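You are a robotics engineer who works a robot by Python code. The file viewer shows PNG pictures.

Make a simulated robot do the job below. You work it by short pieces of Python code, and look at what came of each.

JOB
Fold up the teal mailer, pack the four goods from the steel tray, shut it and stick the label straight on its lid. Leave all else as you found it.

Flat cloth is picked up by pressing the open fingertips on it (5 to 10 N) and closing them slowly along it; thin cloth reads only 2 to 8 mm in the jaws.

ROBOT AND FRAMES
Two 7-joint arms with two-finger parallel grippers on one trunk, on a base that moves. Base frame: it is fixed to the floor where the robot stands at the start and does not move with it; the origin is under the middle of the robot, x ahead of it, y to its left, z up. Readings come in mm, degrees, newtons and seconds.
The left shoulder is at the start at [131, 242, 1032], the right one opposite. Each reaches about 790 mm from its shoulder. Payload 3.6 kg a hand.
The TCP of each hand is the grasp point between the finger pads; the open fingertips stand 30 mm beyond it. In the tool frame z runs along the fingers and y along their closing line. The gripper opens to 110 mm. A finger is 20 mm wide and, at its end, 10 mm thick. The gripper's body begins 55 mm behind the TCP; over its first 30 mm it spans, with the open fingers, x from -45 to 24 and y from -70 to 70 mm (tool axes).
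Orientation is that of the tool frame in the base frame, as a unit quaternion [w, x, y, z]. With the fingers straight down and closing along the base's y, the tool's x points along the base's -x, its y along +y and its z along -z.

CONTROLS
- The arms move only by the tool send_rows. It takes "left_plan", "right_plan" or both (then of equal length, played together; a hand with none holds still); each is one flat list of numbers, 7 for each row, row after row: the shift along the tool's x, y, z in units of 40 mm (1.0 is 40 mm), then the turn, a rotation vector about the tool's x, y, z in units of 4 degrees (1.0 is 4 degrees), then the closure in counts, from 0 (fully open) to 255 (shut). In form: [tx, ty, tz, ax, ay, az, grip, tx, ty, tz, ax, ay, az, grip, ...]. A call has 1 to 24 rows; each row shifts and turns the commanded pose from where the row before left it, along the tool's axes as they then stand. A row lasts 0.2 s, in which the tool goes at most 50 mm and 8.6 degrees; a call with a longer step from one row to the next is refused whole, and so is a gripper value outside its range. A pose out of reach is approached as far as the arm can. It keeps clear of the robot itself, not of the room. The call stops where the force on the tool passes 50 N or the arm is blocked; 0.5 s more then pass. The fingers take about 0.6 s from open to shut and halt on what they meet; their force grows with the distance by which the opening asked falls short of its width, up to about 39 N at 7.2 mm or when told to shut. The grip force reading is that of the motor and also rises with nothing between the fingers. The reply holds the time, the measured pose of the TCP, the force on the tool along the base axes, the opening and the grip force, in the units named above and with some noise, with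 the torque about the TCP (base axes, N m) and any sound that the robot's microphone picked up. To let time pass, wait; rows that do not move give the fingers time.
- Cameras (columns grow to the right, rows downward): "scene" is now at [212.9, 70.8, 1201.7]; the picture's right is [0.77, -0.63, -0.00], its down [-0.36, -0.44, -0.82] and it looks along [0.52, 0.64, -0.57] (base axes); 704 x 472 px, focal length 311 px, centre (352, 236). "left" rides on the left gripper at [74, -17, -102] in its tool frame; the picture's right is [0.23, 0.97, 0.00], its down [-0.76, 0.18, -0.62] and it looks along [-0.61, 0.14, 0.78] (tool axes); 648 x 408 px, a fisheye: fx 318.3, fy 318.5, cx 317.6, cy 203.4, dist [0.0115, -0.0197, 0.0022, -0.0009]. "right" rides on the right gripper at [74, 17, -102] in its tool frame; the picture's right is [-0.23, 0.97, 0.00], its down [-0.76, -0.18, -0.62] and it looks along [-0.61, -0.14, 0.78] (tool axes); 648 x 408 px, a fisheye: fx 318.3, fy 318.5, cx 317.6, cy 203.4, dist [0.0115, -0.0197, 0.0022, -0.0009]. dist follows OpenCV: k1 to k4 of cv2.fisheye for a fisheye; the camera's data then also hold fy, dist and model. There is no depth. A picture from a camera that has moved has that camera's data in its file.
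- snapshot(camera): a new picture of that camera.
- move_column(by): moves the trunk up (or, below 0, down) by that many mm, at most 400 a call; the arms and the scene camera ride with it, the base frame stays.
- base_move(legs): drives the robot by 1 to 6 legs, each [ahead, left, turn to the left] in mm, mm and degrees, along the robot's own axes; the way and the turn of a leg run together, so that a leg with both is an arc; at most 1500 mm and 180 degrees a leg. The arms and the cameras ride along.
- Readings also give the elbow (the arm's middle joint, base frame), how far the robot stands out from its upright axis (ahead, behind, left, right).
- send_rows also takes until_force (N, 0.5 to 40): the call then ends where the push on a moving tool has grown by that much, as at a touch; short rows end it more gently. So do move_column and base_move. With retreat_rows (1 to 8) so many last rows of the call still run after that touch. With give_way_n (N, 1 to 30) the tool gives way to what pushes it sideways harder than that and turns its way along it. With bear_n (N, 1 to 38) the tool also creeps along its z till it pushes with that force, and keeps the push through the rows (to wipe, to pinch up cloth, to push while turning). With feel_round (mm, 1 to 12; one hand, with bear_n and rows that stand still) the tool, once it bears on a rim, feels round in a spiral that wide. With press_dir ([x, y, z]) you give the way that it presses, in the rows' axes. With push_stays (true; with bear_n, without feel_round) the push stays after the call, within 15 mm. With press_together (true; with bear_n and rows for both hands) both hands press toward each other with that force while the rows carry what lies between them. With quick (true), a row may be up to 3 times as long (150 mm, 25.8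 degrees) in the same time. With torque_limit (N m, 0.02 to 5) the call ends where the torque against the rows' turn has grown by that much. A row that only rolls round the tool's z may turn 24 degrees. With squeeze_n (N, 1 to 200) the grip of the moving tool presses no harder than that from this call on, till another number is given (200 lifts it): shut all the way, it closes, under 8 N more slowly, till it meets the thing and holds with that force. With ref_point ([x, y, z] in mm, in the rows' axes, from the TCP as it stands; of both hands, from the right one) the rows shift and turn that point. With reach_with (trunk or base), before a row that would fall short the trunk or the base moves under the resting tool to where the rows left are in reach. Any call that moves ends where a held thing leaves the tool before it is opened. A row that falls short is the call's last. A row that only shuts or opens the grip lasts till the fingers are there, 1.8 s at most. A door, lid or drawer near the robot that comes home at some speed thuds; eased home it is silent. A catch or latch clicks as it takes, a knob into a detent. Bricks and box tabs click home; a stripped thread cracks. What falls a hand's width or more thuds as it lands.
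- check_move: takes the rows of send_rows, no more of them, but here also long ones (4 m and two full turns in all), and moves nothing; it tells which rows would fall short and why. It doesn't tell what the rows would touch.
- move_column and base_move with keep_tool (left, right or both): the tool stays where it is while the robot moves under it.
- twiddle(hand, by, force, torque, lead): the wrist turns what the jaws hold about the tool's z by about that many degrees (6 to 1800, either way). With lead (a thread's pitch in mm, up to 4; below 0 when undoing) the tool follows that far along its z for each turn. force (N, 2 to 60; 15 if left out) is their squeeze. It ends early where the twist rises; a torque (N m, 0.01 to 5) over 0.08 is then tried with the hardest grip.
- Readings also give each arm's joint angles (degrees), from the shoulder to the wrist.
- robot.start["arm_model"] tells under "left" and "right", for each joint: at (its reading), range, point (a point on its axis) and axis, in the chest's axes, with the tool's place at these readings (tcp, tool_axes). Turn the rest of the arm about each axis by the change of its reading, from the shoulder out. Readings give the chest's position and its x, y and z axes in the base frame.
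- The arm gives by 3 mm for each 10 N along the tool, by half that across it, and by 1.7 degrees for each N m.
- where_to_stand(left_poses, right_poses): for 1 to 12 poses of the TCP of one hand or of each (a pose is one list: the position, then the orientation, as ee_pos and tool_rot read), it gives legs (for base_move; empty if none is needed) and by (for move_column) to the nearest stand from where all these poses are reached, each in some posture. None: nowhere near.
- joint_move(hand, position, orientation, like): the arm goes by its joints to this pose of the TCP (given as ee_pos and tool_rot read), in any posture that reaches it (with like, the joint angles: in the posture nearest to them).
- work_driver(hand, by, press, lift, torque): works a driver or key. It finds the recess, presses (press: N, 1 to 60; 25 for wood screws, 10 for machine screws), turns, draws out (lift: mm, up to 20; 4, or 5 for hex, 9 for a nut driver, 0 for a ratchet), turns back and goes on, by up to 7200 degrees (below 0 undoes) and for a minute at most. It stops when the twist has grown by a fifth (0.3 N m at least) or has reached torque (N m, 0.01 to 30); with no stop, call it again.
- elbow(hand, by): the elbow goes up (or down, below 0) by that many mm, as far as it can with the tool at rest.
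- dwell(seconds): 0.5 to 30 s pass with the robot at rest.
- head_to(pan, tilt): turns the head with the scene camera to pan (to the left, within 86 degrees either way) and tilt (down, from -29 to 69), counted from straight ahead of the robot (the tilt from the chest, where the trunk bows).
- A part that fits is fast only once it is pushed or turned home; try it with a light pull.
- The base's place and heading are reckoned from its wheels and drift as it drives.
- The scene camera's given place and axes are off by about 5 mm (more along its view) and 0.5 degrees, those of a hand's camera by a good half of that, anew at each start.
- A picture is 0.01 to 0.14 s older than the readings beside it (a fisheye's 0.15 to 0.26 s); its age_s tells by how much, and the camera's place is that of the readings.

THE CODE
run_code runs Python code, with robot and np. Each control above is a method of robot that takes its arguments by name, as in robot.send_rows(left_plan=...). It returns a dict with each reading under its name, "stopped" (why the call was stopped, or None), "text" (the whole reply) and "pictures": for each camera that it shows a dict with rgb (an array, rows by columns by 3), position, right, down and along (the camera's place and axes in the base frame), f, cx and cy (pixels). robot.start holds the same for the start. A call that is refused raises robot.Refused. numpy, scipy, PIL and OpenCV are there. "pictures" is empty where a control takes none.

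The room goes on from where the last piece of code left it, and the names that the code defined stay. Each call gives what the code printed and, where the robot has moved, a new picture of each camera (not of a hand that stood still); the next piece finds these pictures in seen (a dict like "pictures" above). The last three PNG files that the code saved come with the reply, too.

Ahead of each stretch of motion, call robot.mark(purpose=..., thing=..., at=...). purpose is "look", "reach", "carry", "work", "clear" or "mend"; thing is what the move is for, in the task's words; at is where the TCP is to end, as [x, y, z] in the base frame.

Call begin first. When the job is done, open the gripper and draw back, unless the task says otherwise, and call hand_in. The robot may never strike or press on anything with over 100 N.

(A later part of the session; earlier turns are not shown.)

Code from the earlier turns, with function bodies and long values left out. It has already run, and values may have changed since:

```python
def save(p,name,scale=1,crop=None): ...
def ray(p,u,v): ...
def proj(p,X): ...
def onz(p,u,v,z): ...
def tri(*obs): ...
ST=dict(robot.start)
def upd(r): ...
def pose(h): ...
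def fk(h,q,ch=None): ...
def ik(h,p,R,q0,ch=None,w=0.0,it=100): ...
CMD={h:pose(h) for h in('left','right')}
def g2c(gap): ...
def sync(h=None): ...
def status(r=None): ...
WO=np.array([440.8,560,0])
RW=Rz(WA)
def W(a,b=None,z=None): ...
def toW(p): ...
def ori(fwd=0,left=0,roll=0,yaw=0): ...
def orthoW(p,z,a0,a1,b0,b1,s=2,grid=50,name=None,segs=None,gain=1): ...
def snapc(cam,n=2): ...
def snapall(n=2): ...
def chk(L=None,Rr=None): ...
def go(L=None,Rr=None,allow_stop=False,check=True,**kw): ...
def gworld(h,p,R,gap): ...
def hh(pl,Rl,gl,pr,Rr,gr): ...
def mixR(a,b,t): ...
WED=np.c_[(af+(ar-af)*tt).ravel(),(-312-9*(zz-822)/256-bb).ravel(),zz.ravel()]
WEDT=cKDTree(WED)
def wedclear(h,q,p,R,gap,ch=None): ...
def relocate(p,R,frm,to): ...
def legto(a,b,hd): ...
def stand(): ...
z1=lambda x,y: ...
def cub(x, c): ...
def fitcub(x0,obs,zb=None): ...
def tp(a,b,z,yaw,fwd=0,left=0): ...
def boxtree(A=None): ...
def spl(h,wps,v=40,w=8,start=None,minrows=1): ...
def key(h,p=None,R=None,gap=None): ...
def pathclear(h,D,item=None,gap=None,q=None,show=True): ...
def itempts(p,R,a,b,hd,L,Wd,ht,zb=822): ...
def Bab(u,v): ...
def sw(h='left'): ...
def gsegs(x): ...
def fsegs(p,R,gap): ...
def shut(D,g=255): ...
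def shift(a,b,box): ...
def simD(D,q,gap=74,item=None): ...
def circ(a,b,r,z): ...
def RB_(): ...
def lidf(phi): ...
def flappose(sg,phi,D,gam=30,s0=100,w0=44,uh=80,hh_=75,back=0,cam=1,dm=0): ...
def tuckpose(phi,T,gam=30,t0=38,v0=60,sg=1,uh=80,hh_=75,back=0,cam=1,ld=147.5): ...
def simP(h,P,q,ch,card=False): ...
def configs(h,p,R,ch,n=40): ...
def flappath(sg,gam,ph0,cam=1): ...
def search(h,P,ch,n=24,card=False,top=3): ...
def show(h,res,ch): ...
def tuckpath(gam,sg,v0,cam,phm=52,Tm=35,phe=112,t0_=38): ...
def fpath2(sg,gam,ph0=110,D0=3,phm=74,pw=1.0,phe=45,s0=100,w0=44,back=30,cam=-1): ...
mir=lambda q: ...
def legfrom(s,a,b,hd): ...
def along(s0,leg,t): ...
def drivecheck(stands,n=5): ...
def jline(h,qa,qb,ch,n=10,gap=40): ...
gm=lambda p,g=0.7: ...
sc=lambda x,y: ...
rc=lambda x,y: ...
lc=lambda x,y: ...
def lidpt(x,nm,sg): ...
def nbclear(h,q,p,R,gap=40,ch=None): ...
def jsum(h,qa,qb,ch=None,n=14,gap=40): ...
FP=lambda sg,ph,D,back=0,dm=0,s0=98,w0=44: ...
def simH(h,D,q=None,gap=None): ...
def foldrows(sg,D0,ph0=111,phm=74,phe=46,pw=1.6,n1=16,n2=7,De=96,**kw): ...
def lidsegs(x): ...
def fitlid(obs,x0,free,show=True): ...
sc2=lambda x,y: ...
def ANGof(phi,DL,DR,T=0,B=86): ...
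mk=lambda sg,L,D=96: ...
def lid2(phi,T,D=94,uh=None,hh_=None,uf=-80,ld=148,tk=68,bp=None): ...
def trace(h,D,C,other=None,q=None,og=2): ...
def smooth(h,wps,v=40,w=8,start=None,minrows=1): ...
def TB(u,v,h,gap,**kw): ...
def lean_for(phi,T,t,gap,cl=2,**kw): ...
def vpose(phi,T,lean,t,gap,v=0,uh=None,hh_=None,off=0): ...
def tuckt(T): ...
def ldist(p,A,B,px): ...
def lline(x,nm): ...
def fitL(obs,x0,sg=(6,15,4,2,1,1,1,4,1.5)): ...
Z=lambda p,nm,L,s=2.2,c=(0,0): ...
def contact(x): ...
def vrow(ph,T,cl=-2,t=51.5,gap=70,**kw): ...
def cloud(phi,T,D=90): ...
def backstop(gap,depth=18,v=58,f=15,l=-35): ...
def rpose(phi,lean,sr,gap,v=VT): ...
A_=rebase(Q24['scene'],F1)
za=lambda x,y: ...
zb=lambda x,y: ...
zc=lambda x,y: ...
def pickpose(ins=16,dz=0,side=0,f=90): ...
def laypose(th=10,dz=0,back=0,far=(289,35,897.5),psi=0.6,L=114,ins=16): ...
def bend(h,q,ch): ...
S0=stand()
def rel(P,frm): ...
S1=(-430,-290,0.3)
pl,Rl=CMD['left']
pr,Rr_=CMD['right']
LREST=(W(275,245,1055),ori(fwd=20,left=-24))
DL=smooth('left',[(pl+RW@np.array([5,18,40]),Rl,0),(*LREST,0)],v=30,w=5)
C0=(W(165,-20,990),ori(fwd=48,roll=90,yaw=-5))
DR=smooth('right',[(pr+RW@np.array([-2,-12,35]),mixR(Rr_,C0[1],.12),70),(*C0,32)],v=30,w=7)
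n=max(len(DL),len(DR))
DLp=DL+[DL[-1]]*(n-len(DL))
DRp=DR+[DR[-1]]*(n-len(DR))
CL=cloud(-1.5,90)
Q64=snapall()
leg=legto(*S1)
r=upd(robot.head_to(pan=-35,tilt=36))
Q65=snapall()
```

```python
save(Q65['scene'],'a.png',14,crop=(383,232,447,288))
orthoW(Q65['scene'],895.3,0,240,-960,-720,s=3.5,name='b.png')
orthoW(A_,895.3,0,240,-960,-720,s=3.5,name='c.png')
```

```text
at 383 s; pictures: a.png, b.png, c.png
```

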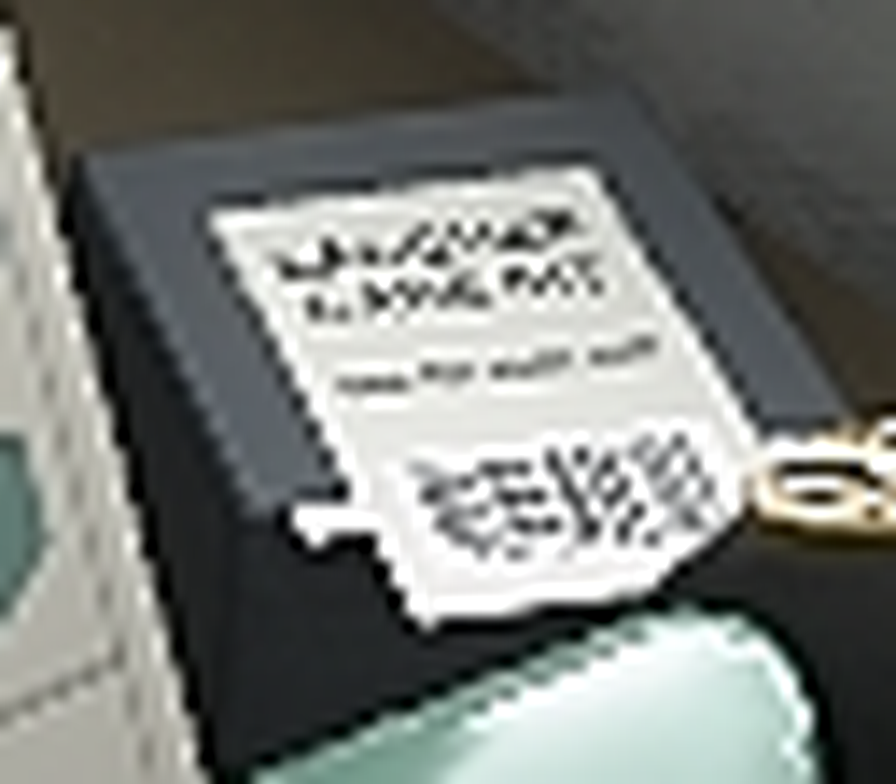

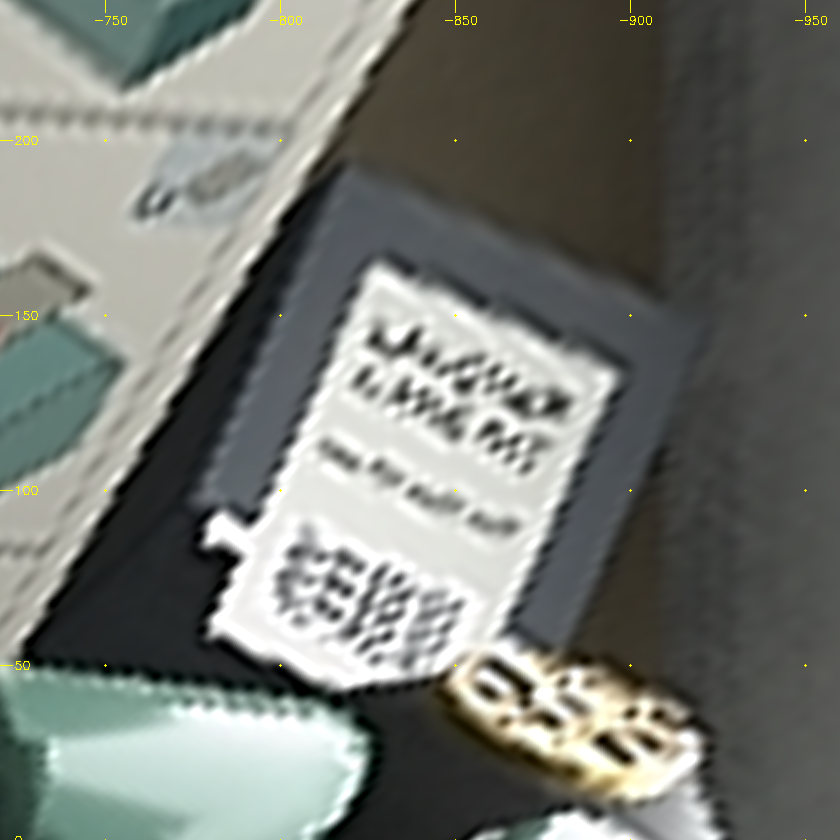

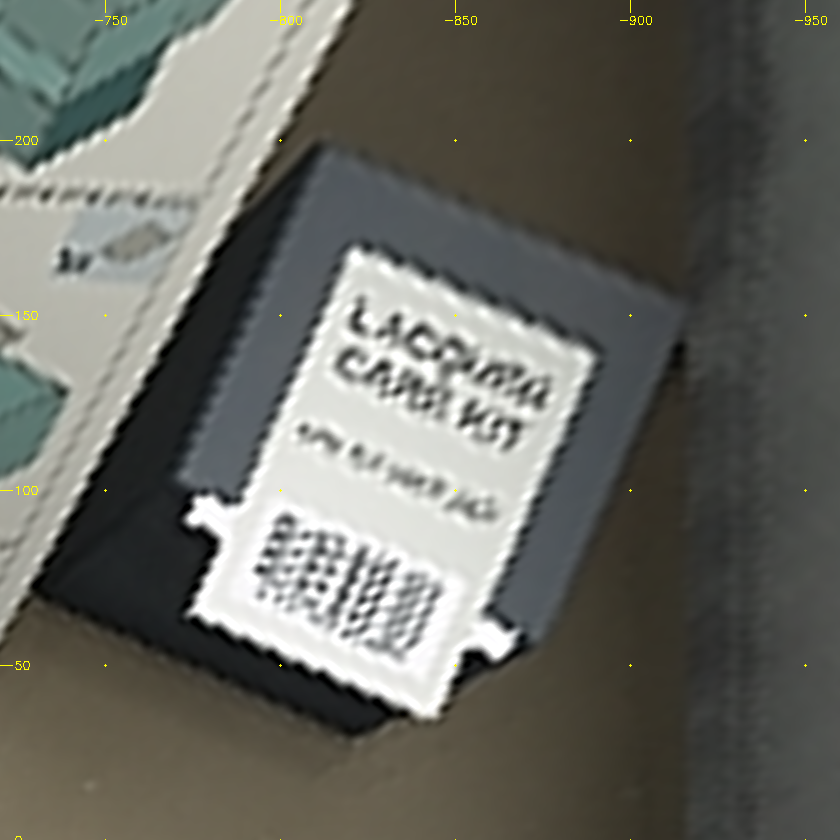

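```python
LF=np.array([44.2,-814.5,895.3])
PP=pickpose(ins=-28)
DR=smooth('right',[(W(-22,-600,950),ori(fwd=72,roll=90,yaw=-15),32),(PP[0]+RW@np.array([-5,22,5]),PP[1],32),(*PP,32)],v=42,w=7)
DR=DR[:-1]+[((DR[-2][0]*.25+DR[-1][0]*.75),DR[-1][1],DR[-1][2]),DR[-1]]
q=np.array(ST['right_joint angles']);
for p,R,g in DR:
    q,e=ik('right',p,R,q);pts=fk('right',q)[2];G=gworld('right',p,R,32);allp=np.array([toW(x) for v in G.values() for x in v[::7]])
    over=allp[allp[:,0]>-8]
    print(toW(p).round(),q.round().astype(int),'e%.0f'%e,wedclear('right',q,p,R,32),'elbow',toW(pts[3]).round(),'minb %.0f'%allp[:,1].min(),'low over bench %.0f'%(over[:,2].min() if len(over) else 0))
print(chk(None,DR))
# wall position from the bench's right end
print(toW(onz(A_,946/2,503/2,821)),toW(onz(A_,645/2,296/2,821)))
```

```text
[ -17. -410.  986.] [  62   33  -89  133   54 -133   53] e0 (232, 113, 'f-') elbow [-151. -681. 1087.] minb -500 low over bench 947
[ -19. -449.  980.] [  62   40  -93  136   45 -129   53] e0 (231, 114, 'f-') elbow [-169. -714. 1096.] minb -535 low over bench 941
[ -21. -487.  973.] [  62   47  -98  137   35 -123   53] e0 (229, 112, 'f+') elbow [-191. -744. 1108.] minb -571 low over bench 936
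[ -23. -526.  966.] [  63   54 -103  137   24 -118   54] e0 (225, 107, 'f+') elbow [-213. -770. 1121.] minb -606 low over bench 929
[ -23. -564.  958.] [  63   60 -107  135   14 -112   56] e0 (219, 102, 'f+') elbow [-235. -790. 1133.] minb -641 low over bench 923
[ -22. -603.  949.] [  63   64 -111  132    5 -107   59] e0 (211, 95, 'f+') elbow [-255. -804. 1144.] minb -675 low over bench 916
[ -20. -641.  939.] [  62   68 -113  127   -3 -104   63] e0 (201, 87, 'f+') elbow [-270. -812. 1149.] minb -709 low over bench 907
[ -18. -678.  928.] [  60   69 -114  121   -8 -103   69] e0 (189, 79, 'f+') elbow [-280. -817. 1151.] minb -742 low over bench 897
[ -17. -715.  916.] [  58   70 -114  114  -13 -103   75] e0 (176, 70, 'f+') elbow [-285. -818. 1149.] minb -775 low over bench 887
[ -15. -753.  904.] [  56   69 -114  106  -15 -103   82] e0 (164, 68, 'f+') elbow [-287. -817. 1144.] minb -808 low over bench 877
[ -10. -781.  898.] [  55   69 -114  100  -17 -101   86] e0 (155, 78, 'f+') elbow [-288. -817. 1143.] minb -834 low over bench 871
[  -9. -791.  895.] [  55   70 -114   98  -18 -100   87] e0 (153, 84, 'f+') elbow [-288. -817. 1143.] minb -844 low over bench 864
True
[  -3.2 -975.9  821. ] [ 575.1 -985.4  821. ]
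at 383 s; pictures: scene
```

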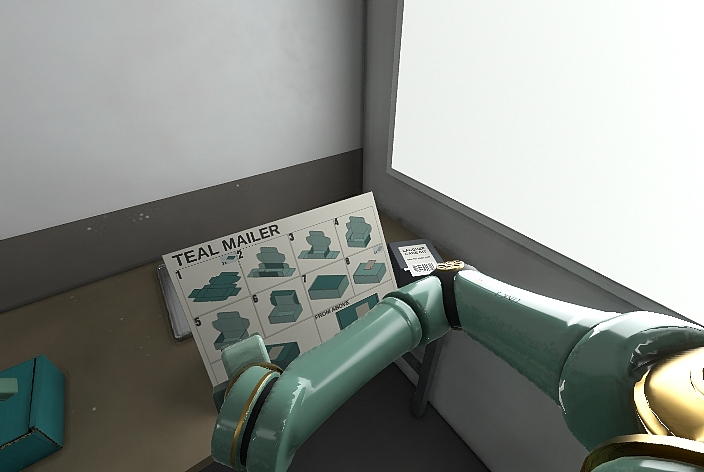

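```python
robot.mark(purpose='reach',thing='label',at=[float(x) for x in PP[0]])
r=go(None,DR+[DR[-1]],allow_stop=True)
Q66=snapall()
save(Q66['scene'],'a.png',6,crop=(350,215,500,345));save(Q66['right'],'b.png',2)
```

```text
t=386.3 stopped: None | right joints allow a turn about the tool's z of: [90.0, -270.0] ; stops so far: 1
  left W [  97.  -105.8 1054.7] F [0.1 0.6 0.6] gap 0.3 gf 29.7 err [ 0.  -0.1  0. ] 0.0 q [ 88  52 -83 103 106 -72  66]
  right W [  -8.4 -791.4  894.9] F [ 0.6 -0.2 -0.3] gap 31.5 gf 0.0 err [ 0.2 -0.8 -0.4] 0.2 q [  56   70 -116   98  -18 -100   87]
at 386 s; pictures: scene, right, a.png, b.png
```

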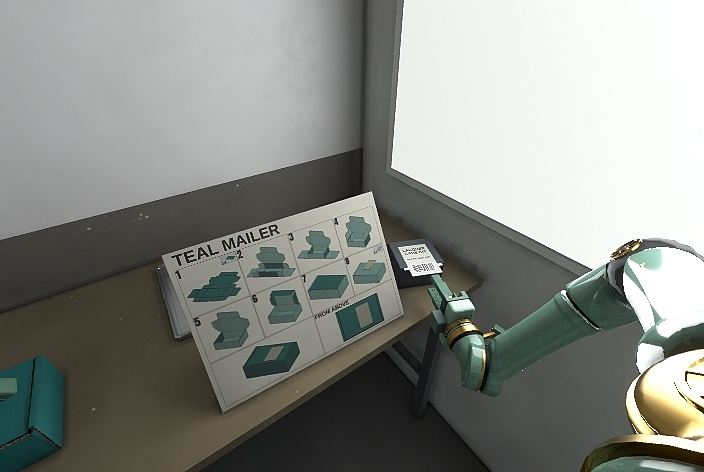

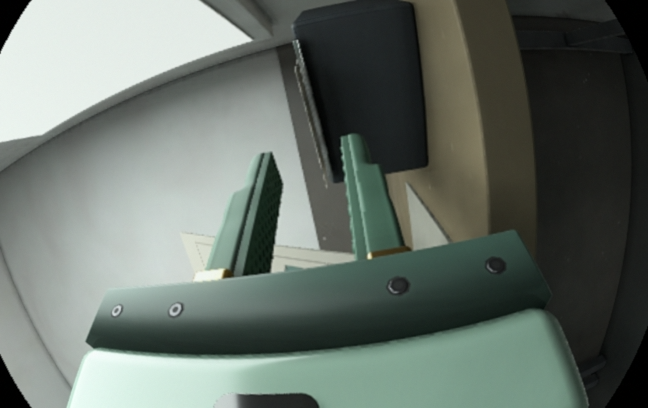

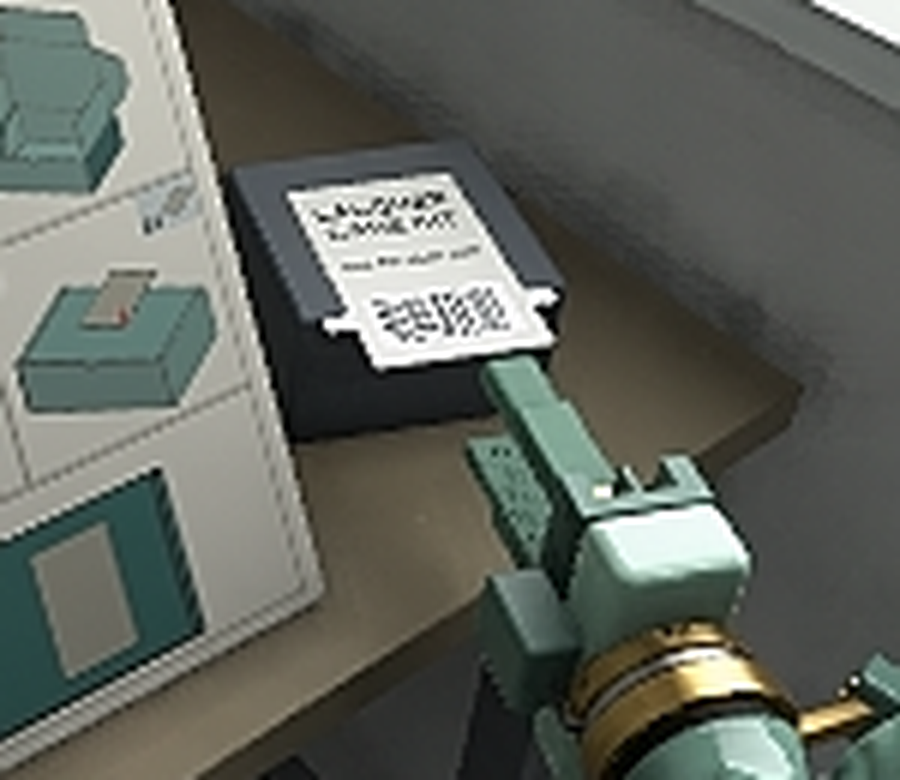

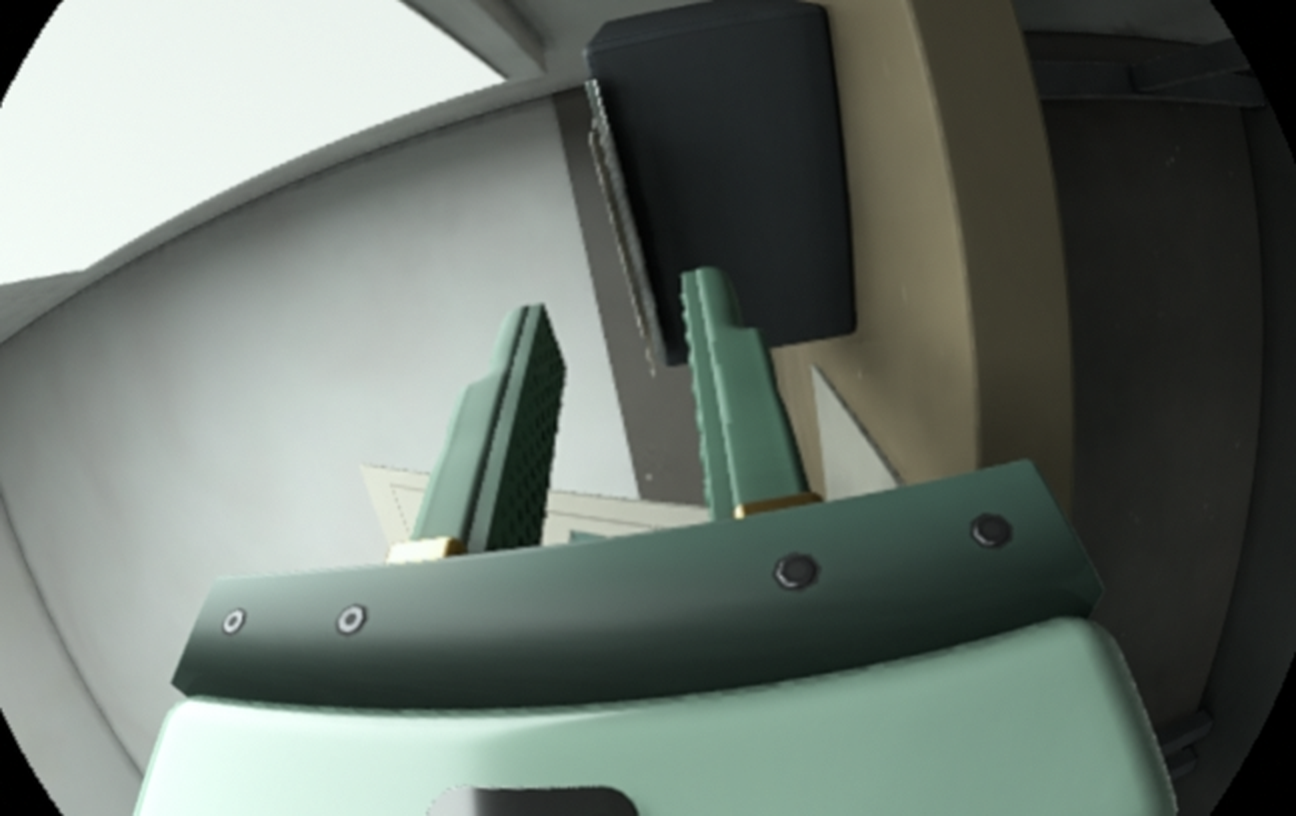

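```python
S_=snapc('scene',6);H_=snapc('right',6)
im=np.clip(H_['rgb'].astype(float)*1.7,0,255).astype(np.uint8)
save(im,'a.png',6,crop=(255,20,385,200));save(S_,'b.png',14,crop=(390,236,460,316))
```

```text
at 386 s; pictures: a.png, b.png
```

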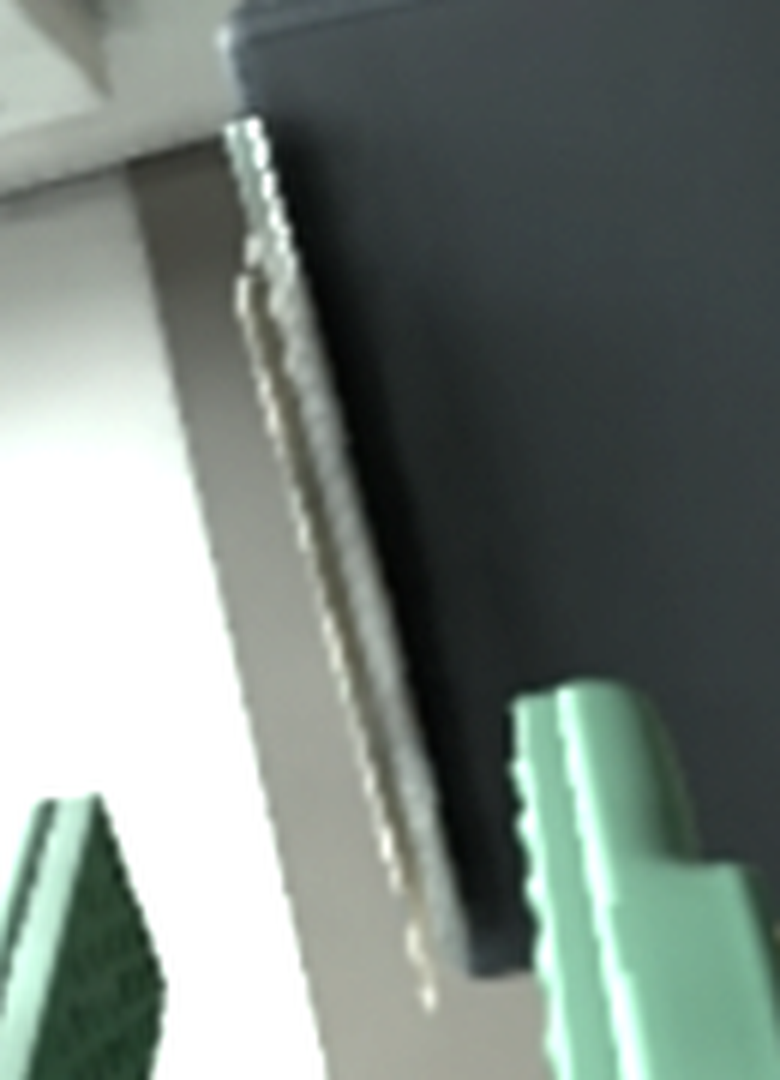

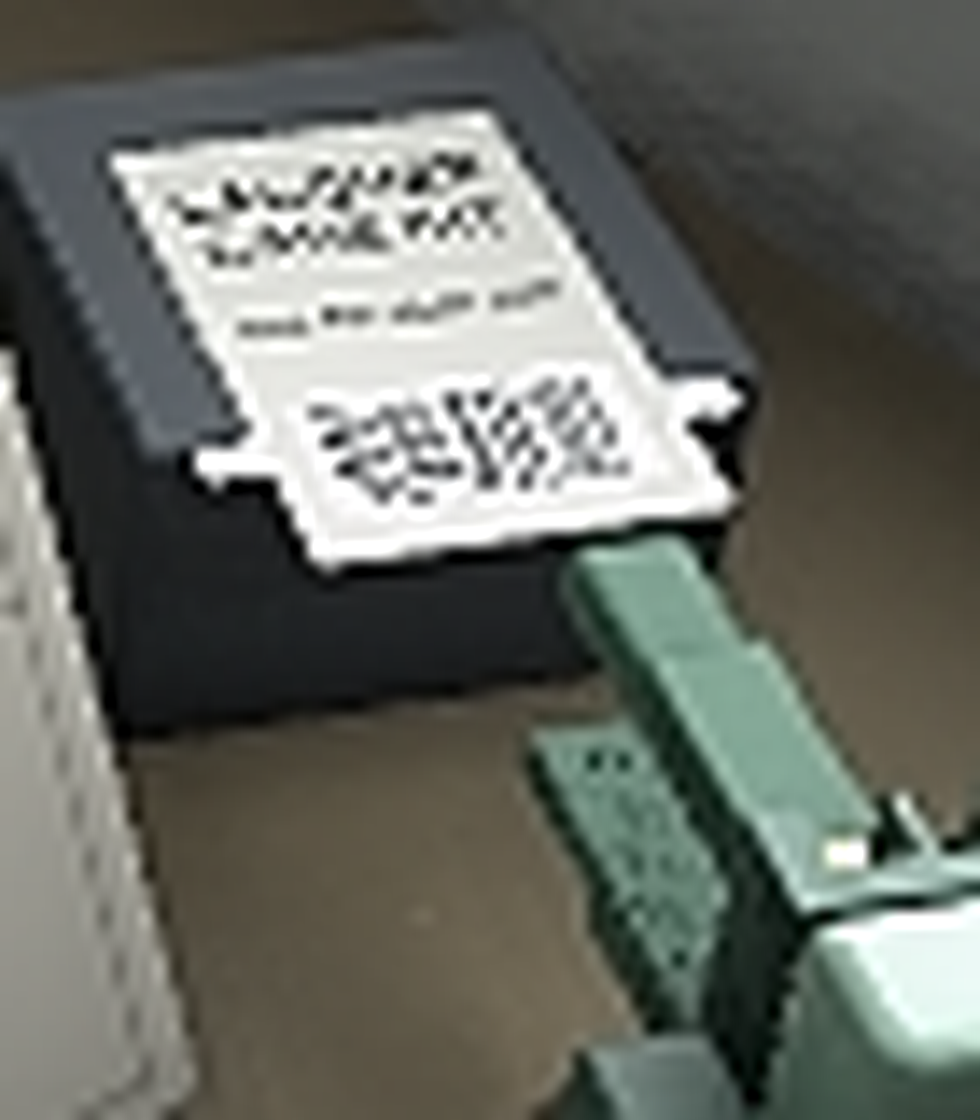

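```python
zs=lambda x,y:(S_,390+x/14-.5,236+y/14-.5);zh=lambda x,y:(H_,255+x/6-.5,20+y/6-.5)
p,R=pose('right');T=lambda X:np.round(R.T@(X-p),1)
for k,o in {'FL':[zs(318,572),zh(431,1010)],'FR':[zs(738,503),zh(240,280)],'lower tip R':[zs(632,727),zh(513,700)],'barR':[zs(742,398),zh(243,120)]}.items():
    X,e=tri(*o);print(k,toW(X),'tool',T(X),e)
# reprojection of known finger corners
for nm,x in {'lower tip R':[10,15.75,30],'lower tip L':[-10,15.75,30],'upper tip R':[10,-15.75,30],'upper tip L':[-10,-15.75,30]}.items():
    X=p+R@np.array(x,float);print(nm,np.round((proj(S_,X)[0]+.5-[390,236])*14),np.round((proj(H_,X)[0]+.5-[255,20])*6))
for k,xy in{'FL':(318,572),'FR':(738,503),'BL':(105,158),'BR':(490,108)}.items(): print(k,[T(onz(*zs(*xy),z)) for z in(895.3,)])
for k,xy in{'FL':(431,1010),'FR':(240,280)}.items():
    o,d=ray(*zh(*xy));o=R.T@(o-p);d=R.T@d;print(k,[np.round(o+d*(z-o[2])/d[2],1) for z in(54,58,62)])
```

```text
FL [  59.6 -779.5  894.9] tool [-38.9   0.   57.1] [0.9, 0.9]
FR [  29.6 -850.3  895. ] tool [37.9  0.1 59. ] [0.6, 0.6]
lower tip R [  13.3 -810.1  878.8] tool [ 8.1 16.2 27.5] [1.4, 1.4]
barR [  48.1 -870.8  894.5] tool [49.   0.7 84.3] [0.6, 0.6]
lower tip R [642. 706.] [516. 676.]
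lower tip L [530. 723.] [562. 892.]
upper tip R [672. 569.] [121. 760.]
upper tip L [557. 586.] [191. 965.]
FL [array([-39.9,  -0.3,  55.8])]
FR [array([37. , -0.2, 58.3])]
BL [array([-40.6,  -0. , 172.1])]
BR [array([ 37.2,   0.1, 172.8])]
FL [array([-36. ,  -0.1,  54. ]), array([-38.8,  -0.6,  58. ]), array([-41.6,  -1.1,  62. ])]
FR [array([39.5,  0.3, 54. ]), array([38.6, -0.2, 58. ]), array([37.8, -0.6, 62. ])]
at 386 s; pictures: none, as the robot has not moved
```

```python
p0,R0=CMD['right'];pm,_=pose('right')
tgt=pm+R0@np.array([-0.5,0,45])
robot.mark(purpose='reach',thing='label',at=[float(x) for x in tgt])
DR=[(p0+(tgt-p0)*t,R0,g2c(g)) for t,g in((.3,30),(.6,24),(.85,18),(.96,14),(1,10))]
r=go(None,DR+[(tgt,R0,255)]*2,allow_stop=True)
Q67=snapall()
save(Q67['scene'],'a.png',8,crop=(380,225,480,325));save(Q67['right'],'b.png',2)
```

```text
t=388.1 stopped: None | right joints allow a turn about the tool's z of: [90.0, -270.0] ; stops so far: 1
  left W [  96.8 -105.7 1054.8] F [0.  0.7 0.5] gap 0.3 gf 28.9 err [-0.2 -0.   0.1] 0.1 q [ 88  52 -83 103 106 -72  66]
  right W [  33.1 -811.   895.1] F [-1.   0.6  2.5] gap 0.3 gf 36.5 err [ 0.3 -1.6  0.2] 0.3 q [  59   67 -114   90  -20  -92   86]
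at 388 s; pictures: scene, right, a.png, b.png
```

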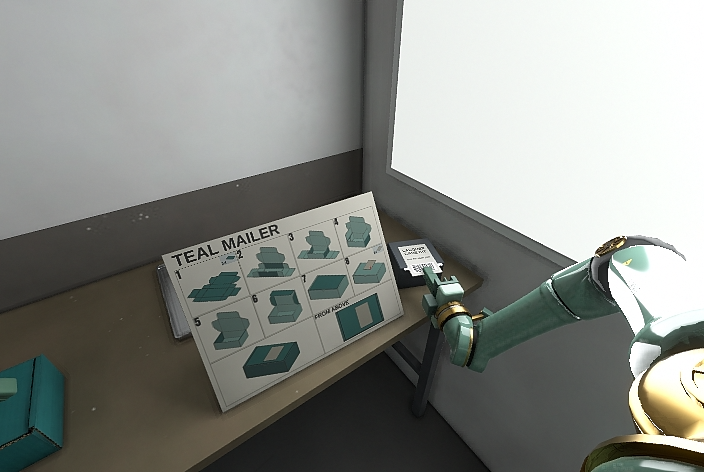

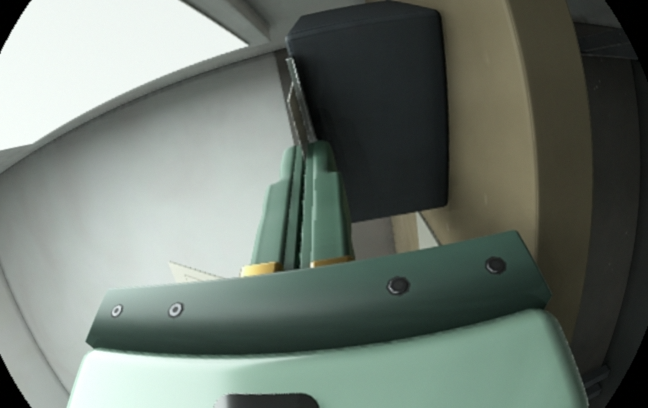

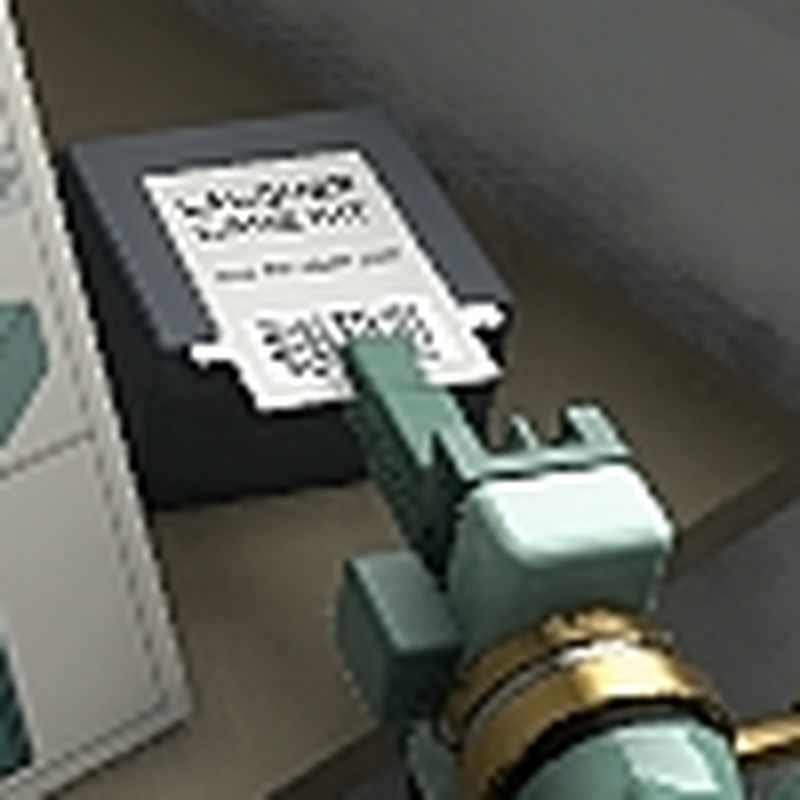

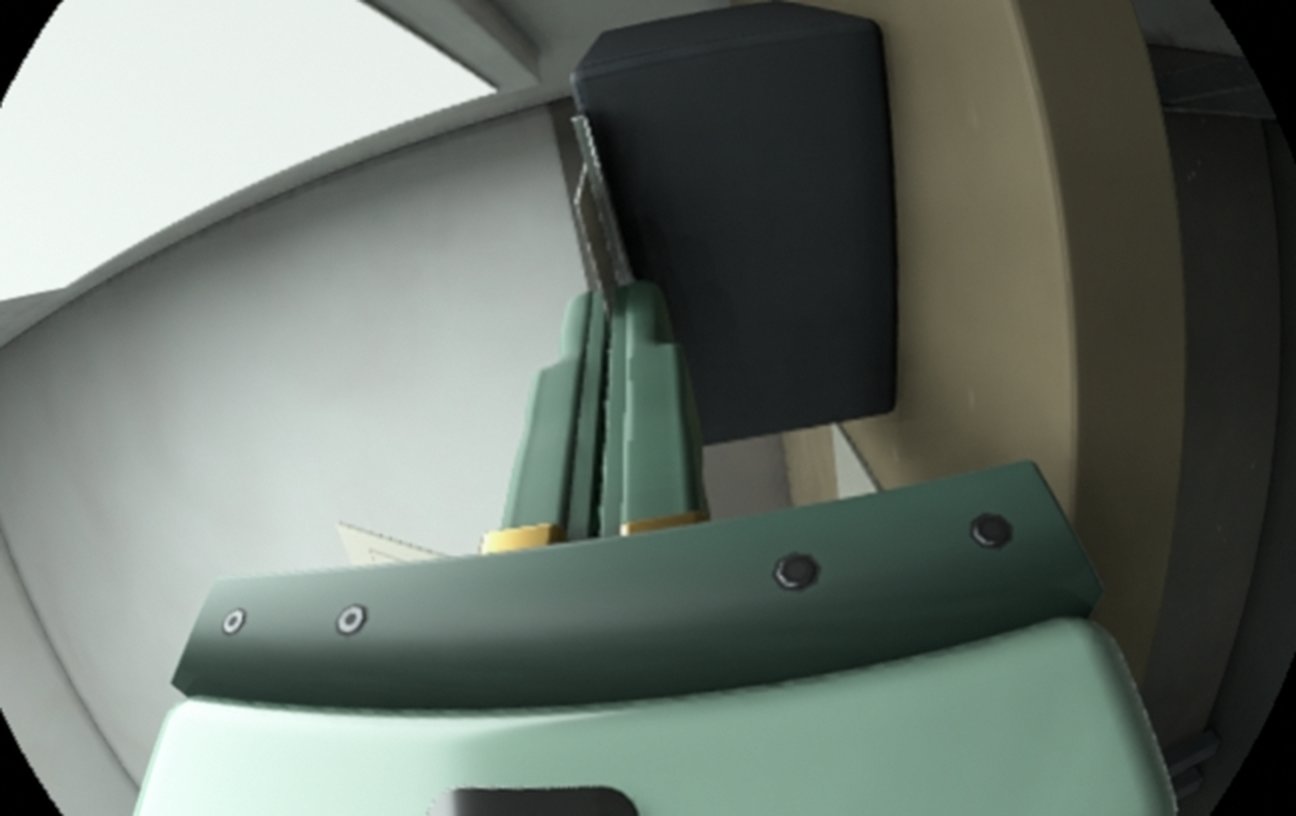

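```python
sync('right');p0,R0=CMD['right'];R0=pickpose()[1]
up=np.array([0,0,1.]);bk=-R0[:,2]
DR=[(p0+up*z+bk*b,R0,255) for z,b in((1.5,.5),(3.5,1.2),(6,2),(9,3),(13,4.5),(17,6),(20,7))]
robot.mark(purpose='work',thing='label',at=[float(x) for x in DR[-1][0]])
r=go(None,DR+[DR[-1]],allow_stop=True,until_force=9)
Q68=snapall()
save(Q68['scene'],'a.png',8,crop=(380,225,480,325));save(Q68['right'],'b.png',2)
```

```text
t=390.2 stopped: None | right joints allow a turn about the tool's z of: [100.0, -270.0] ; stops so far: 1
  left W [  96.9 -105.9 1054.7] F [0.1 1.4 0.6] gap 0.3 gf 29.3 err [-0.1 -0.2  0. ] 0.2 q [ 88  52 -83 103 106 -72  66]
  right W [  26.7 -807.9  913.8] F [-0.3 -0.2  0.6] gap 0.3 gf 36.0 err [-0.   0.3 -1.3] 0.3 q [  61   70 -114   96  -20  -91   83]
at 390 s; pictures: scene, right, a.png, b.png
```

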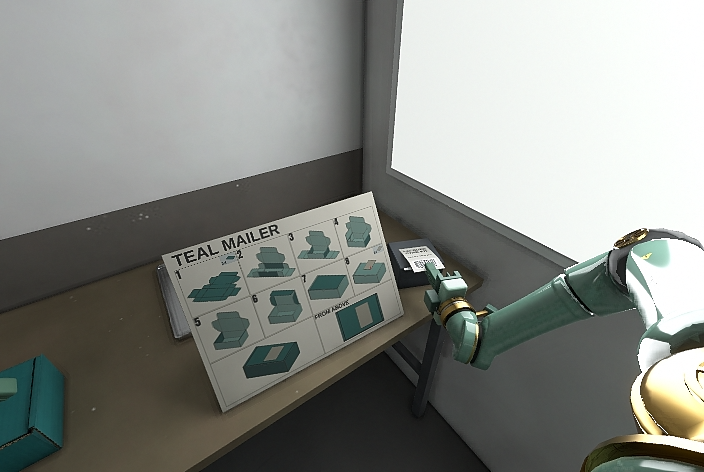

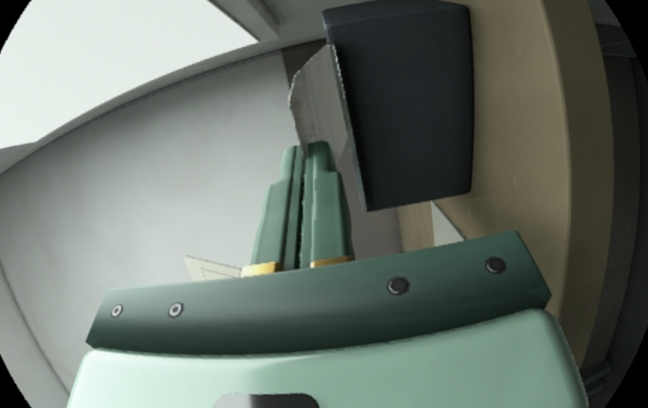

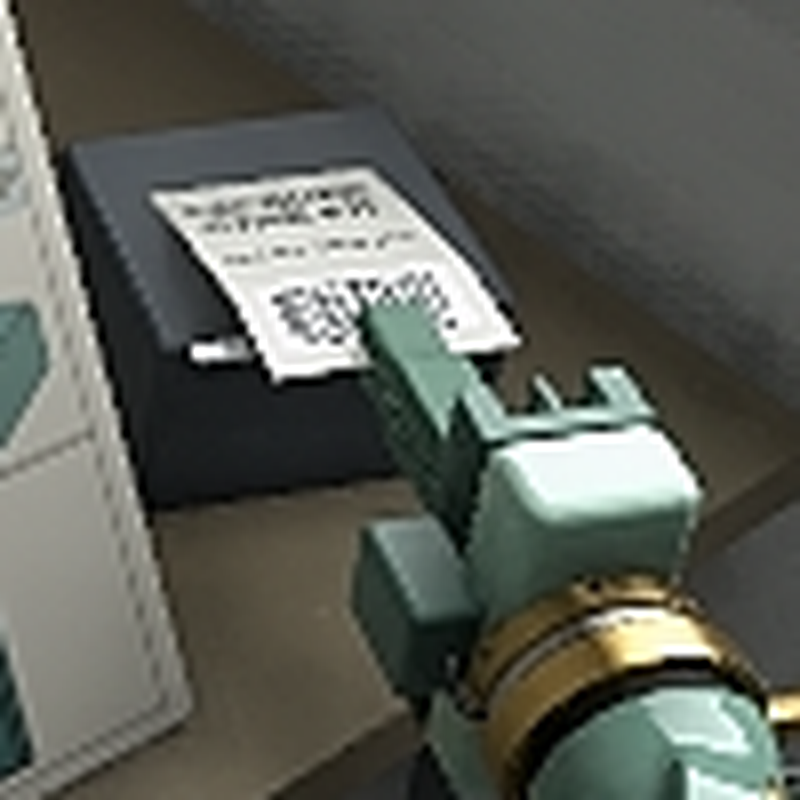

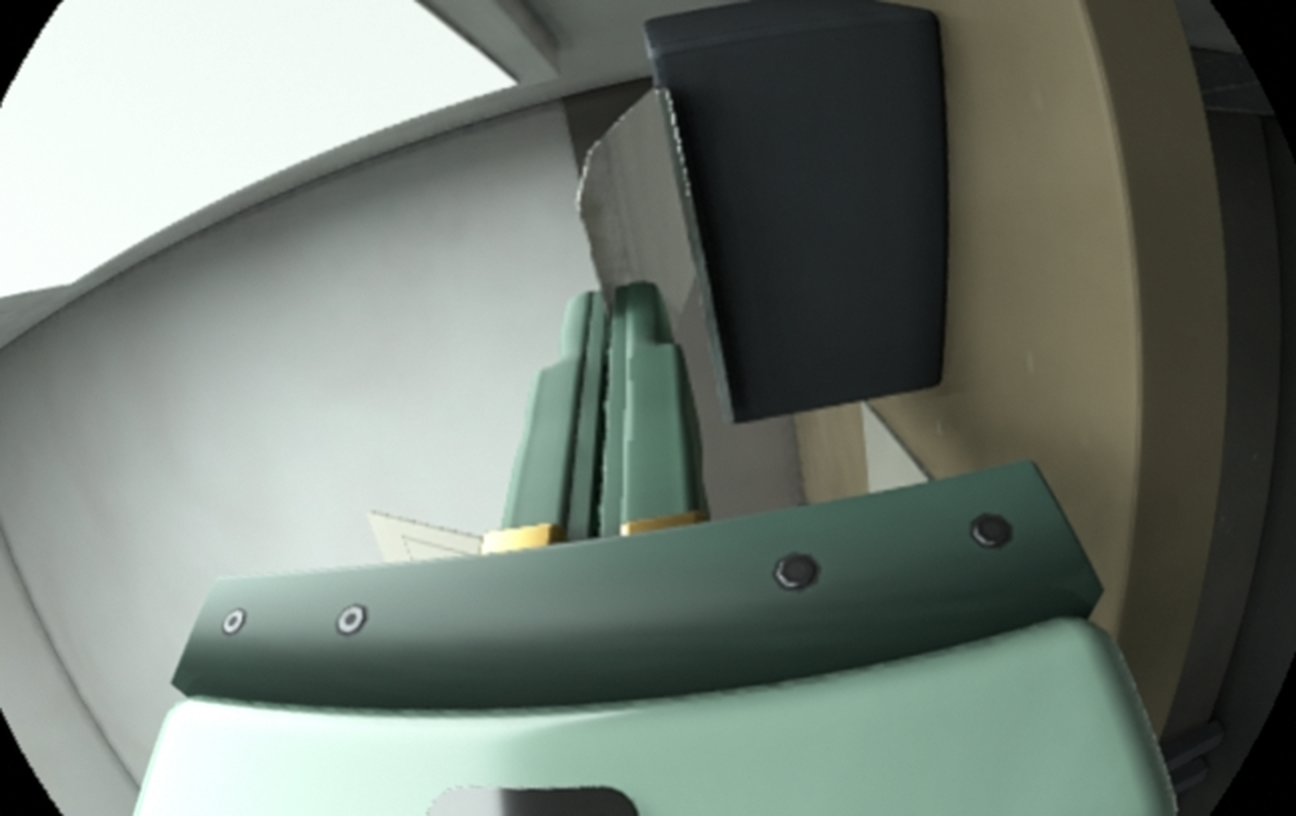

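```python
p0,R0=CMD['right']
DR=smooth('right',[(p0+up*35+bk*10,R0,0),(p0+up*62+bk*45,R0,0),(W(-35,-765,980),ori(fwd=90,roll=90,yaw=-22),0)],v=22,w=5)
q=np.array(ST['right_joint angles'])
for p,R,g in DR:
    q,e=ik('right',p,R,q);print(toW(p).round(),q.round().astype(int),toW(fk('right',q)[2][3]).round())
robot.mark(purpose='carry',thing='label',at=[float(x) for x in DR[-1][0]])
r=go(None,DR+[DR[-1]],allow_stop=True)
Q69=snapall()
save(Q69['scene'],'a.png',6,crop=(370,215,500,335));save(Q69['right'],'b.png',2)
```

```text
[  24. -807.  934.] [  63   73 -114  100  -20  -90   80] [-292. -826. 1166.]
[  17. -804.  951.] [  64   76 -114  105  -20  -90   77] [-304. -831. 1177.]
[   5. -799.  965.] [  65   79 -114  110  -20  -91   75] [-317. -836. 1186.]
[ -10. -793.  975.] [  65   82 -114  114  -20  -93   74] [-328. -840. 1192.]
[ -24. -780.  979.] [  64   83 -114  118  -21  -95   74] [-335. -841. 1195.]
[ -35. -765.  980.] [  63   84 -115  121  -21  -98   74] [-337. -841. 1195.]
t=391.9 stopped: None | right joints allow a turn about the tool's z of: [100.0, -250.0] ; stops so far: 1
  left W [  96.9 -106.  1054.7] F [-0.1 -0.6  0.2] gap 0.3 gf 29.6 err [-0.1 -0.3  0. ] 0.2 q [ 88  52 -83 103 106 -72  66]
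  right W [ -36.1 -764.8  980. ] F [-0.2  0.8 -0.3] gap 0.3 gf 36.4 err [-1.1  0.2  0. ] 0.3 q [  60   84 -112  121  -21  -98   74]
at 392 s; pictures: scene, right, a.png, b.png
```

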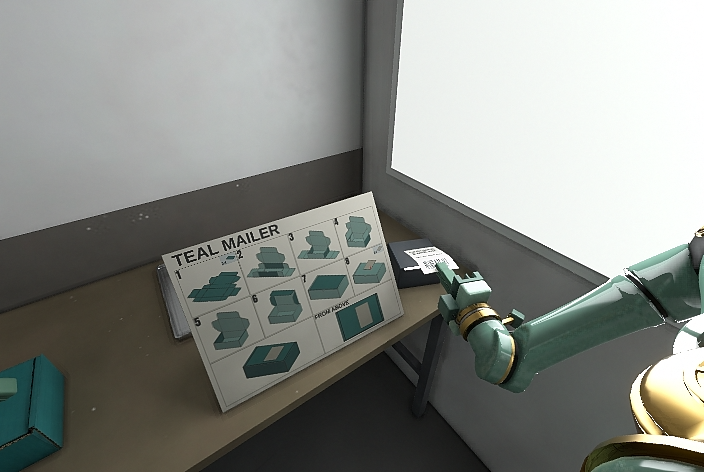

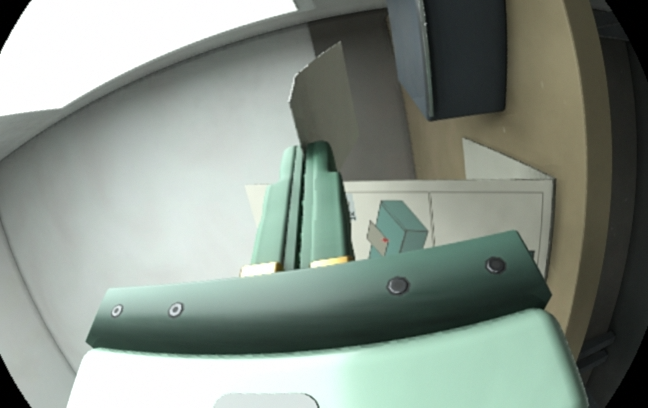

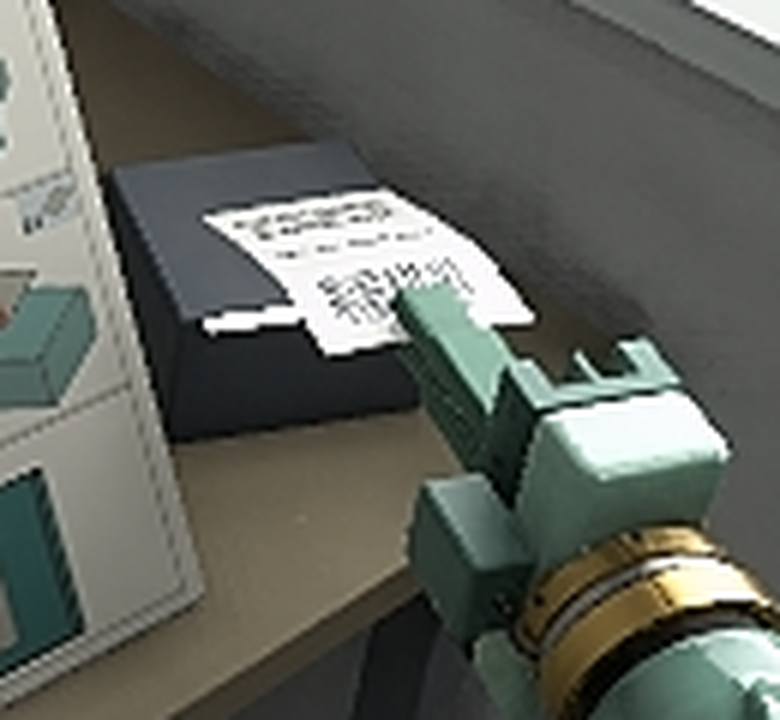

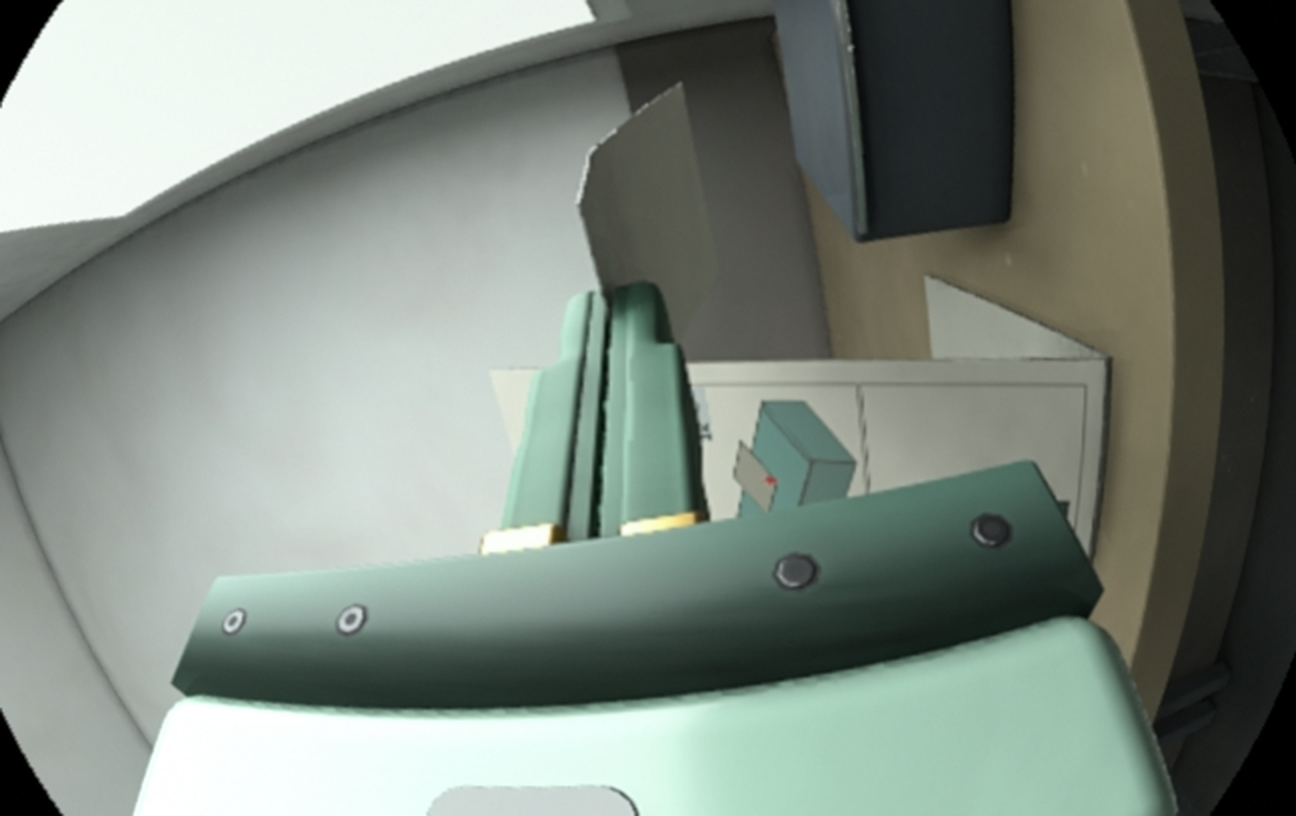

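```python
S_=Q69['scene'];H_=Q69['right']
zs=lambda x,y:(S_,370+x/6-.5,215+y/6-.5);zh=lambda x,y:(H_,x/2-.5,y/2-.5)
p,R=pose('right');T=lambda X:np.round(R.T@(X-p),1)
for k,o in {'far R':[zs(388,188),zh(682,83)],'far L':[zs(203,216),zh(718,275)],'near R':[zs(535,322),zh(579,203)]}.items():
    X,e=tri(*o);print(k,toW(X),'tool',T(X),e)
LABT=np.array([[x,y,z] for x in np.linspace(-39,39,7) for y,z in((0,13),(0,36),(3,58),(9,80),(18,101),(29,121))])
CARRY=(W(-22,-300,985),ori(fwd=90,roll=90,yaw=0))
DR=smooth('right',[(W(-35,-560,978),ori(fwd=90,roll=90,yaw=-12),0),(*CARRY,0)],v=38,w=5)
q=np.array(ST['right_joint angles']);PL=pose('left')
for p,R,g in DR:
    q,e=ik('right',p,R,q);Lw=p+LABT@R.T
    print(toW(p).round(),q.round().astype(int),'e%.0f'%e,'label-card %.0f'%WEDT.query((Lw-WO)@RW)[0].min(),wedclear('right',q,p,R,1),hh(*PL,1,p,R,1)[0])
print(chk(None,DR))
# card as seen now
for k,xy in{'bot L':(223.5,410.5),'bot R':(403,315.5)}.items(): print(k,toW(onz(S_,*xy,822)))
print(WED.min(0),WED.max(0))
```

```text
far R [  62.5 -842.8  954.1] tool [ 34.7  25.8 120.8] [1.4, 1.4]
far L [  91.6 -772.   954.4] tool [-41.8  25.3 121. ] [0.8, 0.8]
near R [ -38.5 -800.8  980.5] tool [34.1 -0.4 11.4] [0.0, 0.0]
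[ -36. -729.  979.] [  60   80 -113  124  -19 -102   73] e0 label-card 36 (219, 127, 'f+') 556.0
[ -36. -693.  979.] [  58   76 -112  126  -17 -108   71] e0 label-card 36 (221, 127, 'f+') 526.4
[ -36. -658.  978.] [  57   72 -112  128  -15 -112   69] e0 label-card 36 (221, 127, 'f+') 495.7
[ -36. -622.  978.] [  56   67 -111  130  -13 -117   67] e0 label-card 36 (222, 126, 'f+') 464.2
[ -35. -586.  978.] [  54   61 -109  130  -11 -121   65] e0 label-card 36 (223, 126, 'f+') 433.0
[ -35. -550.  978.] [  53   55 -108  130   -9 -125   63] e0 label-card 35 (223, 126, 'f+') 402.2
[ -34. -514.  978.] [  52   49 -106  129   -7 -127   61] e0 label-card 35 (223, 125, 'f+') 371.9
[ -33. -479.  979.] [  51   43 -105  128   -6 -130   59] e0 label-card 35 (223, 125, 'f+') 342.0
[ -31. -443.  980.] [  51   37 -104  126   -4 -131   57] e0 label-card 34 (222, 124, 'f+') 312.9
[ -29. -407.  981.] [  51   31 -103  123   -3 -132   55] e0 label-card 34 (221, 123, 'f+') 284.7
[ -27. -371.  982.] [  51   26 -103  120   -2 -132   53] e0 label-card 33 (220, 122, 'f+') 255.2
[ -25. -336.  983.] [  51   20 -103  116   -1 -132   51] e0 label-card 33 (219, 121, 'f+') 220.8
[ -22. -300.  985.] [  52   14 -102  112    0 -131   50] e0 label-card 32 (218, 120, 'f+') 187.2
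True
bot L [  54.3 -315.3  822. ]
bot R [  26.2 -727.5  822. ]
[  55. -737.  822.] [ 245. -312. 1078.]
at 392 s; pictures: scene
```

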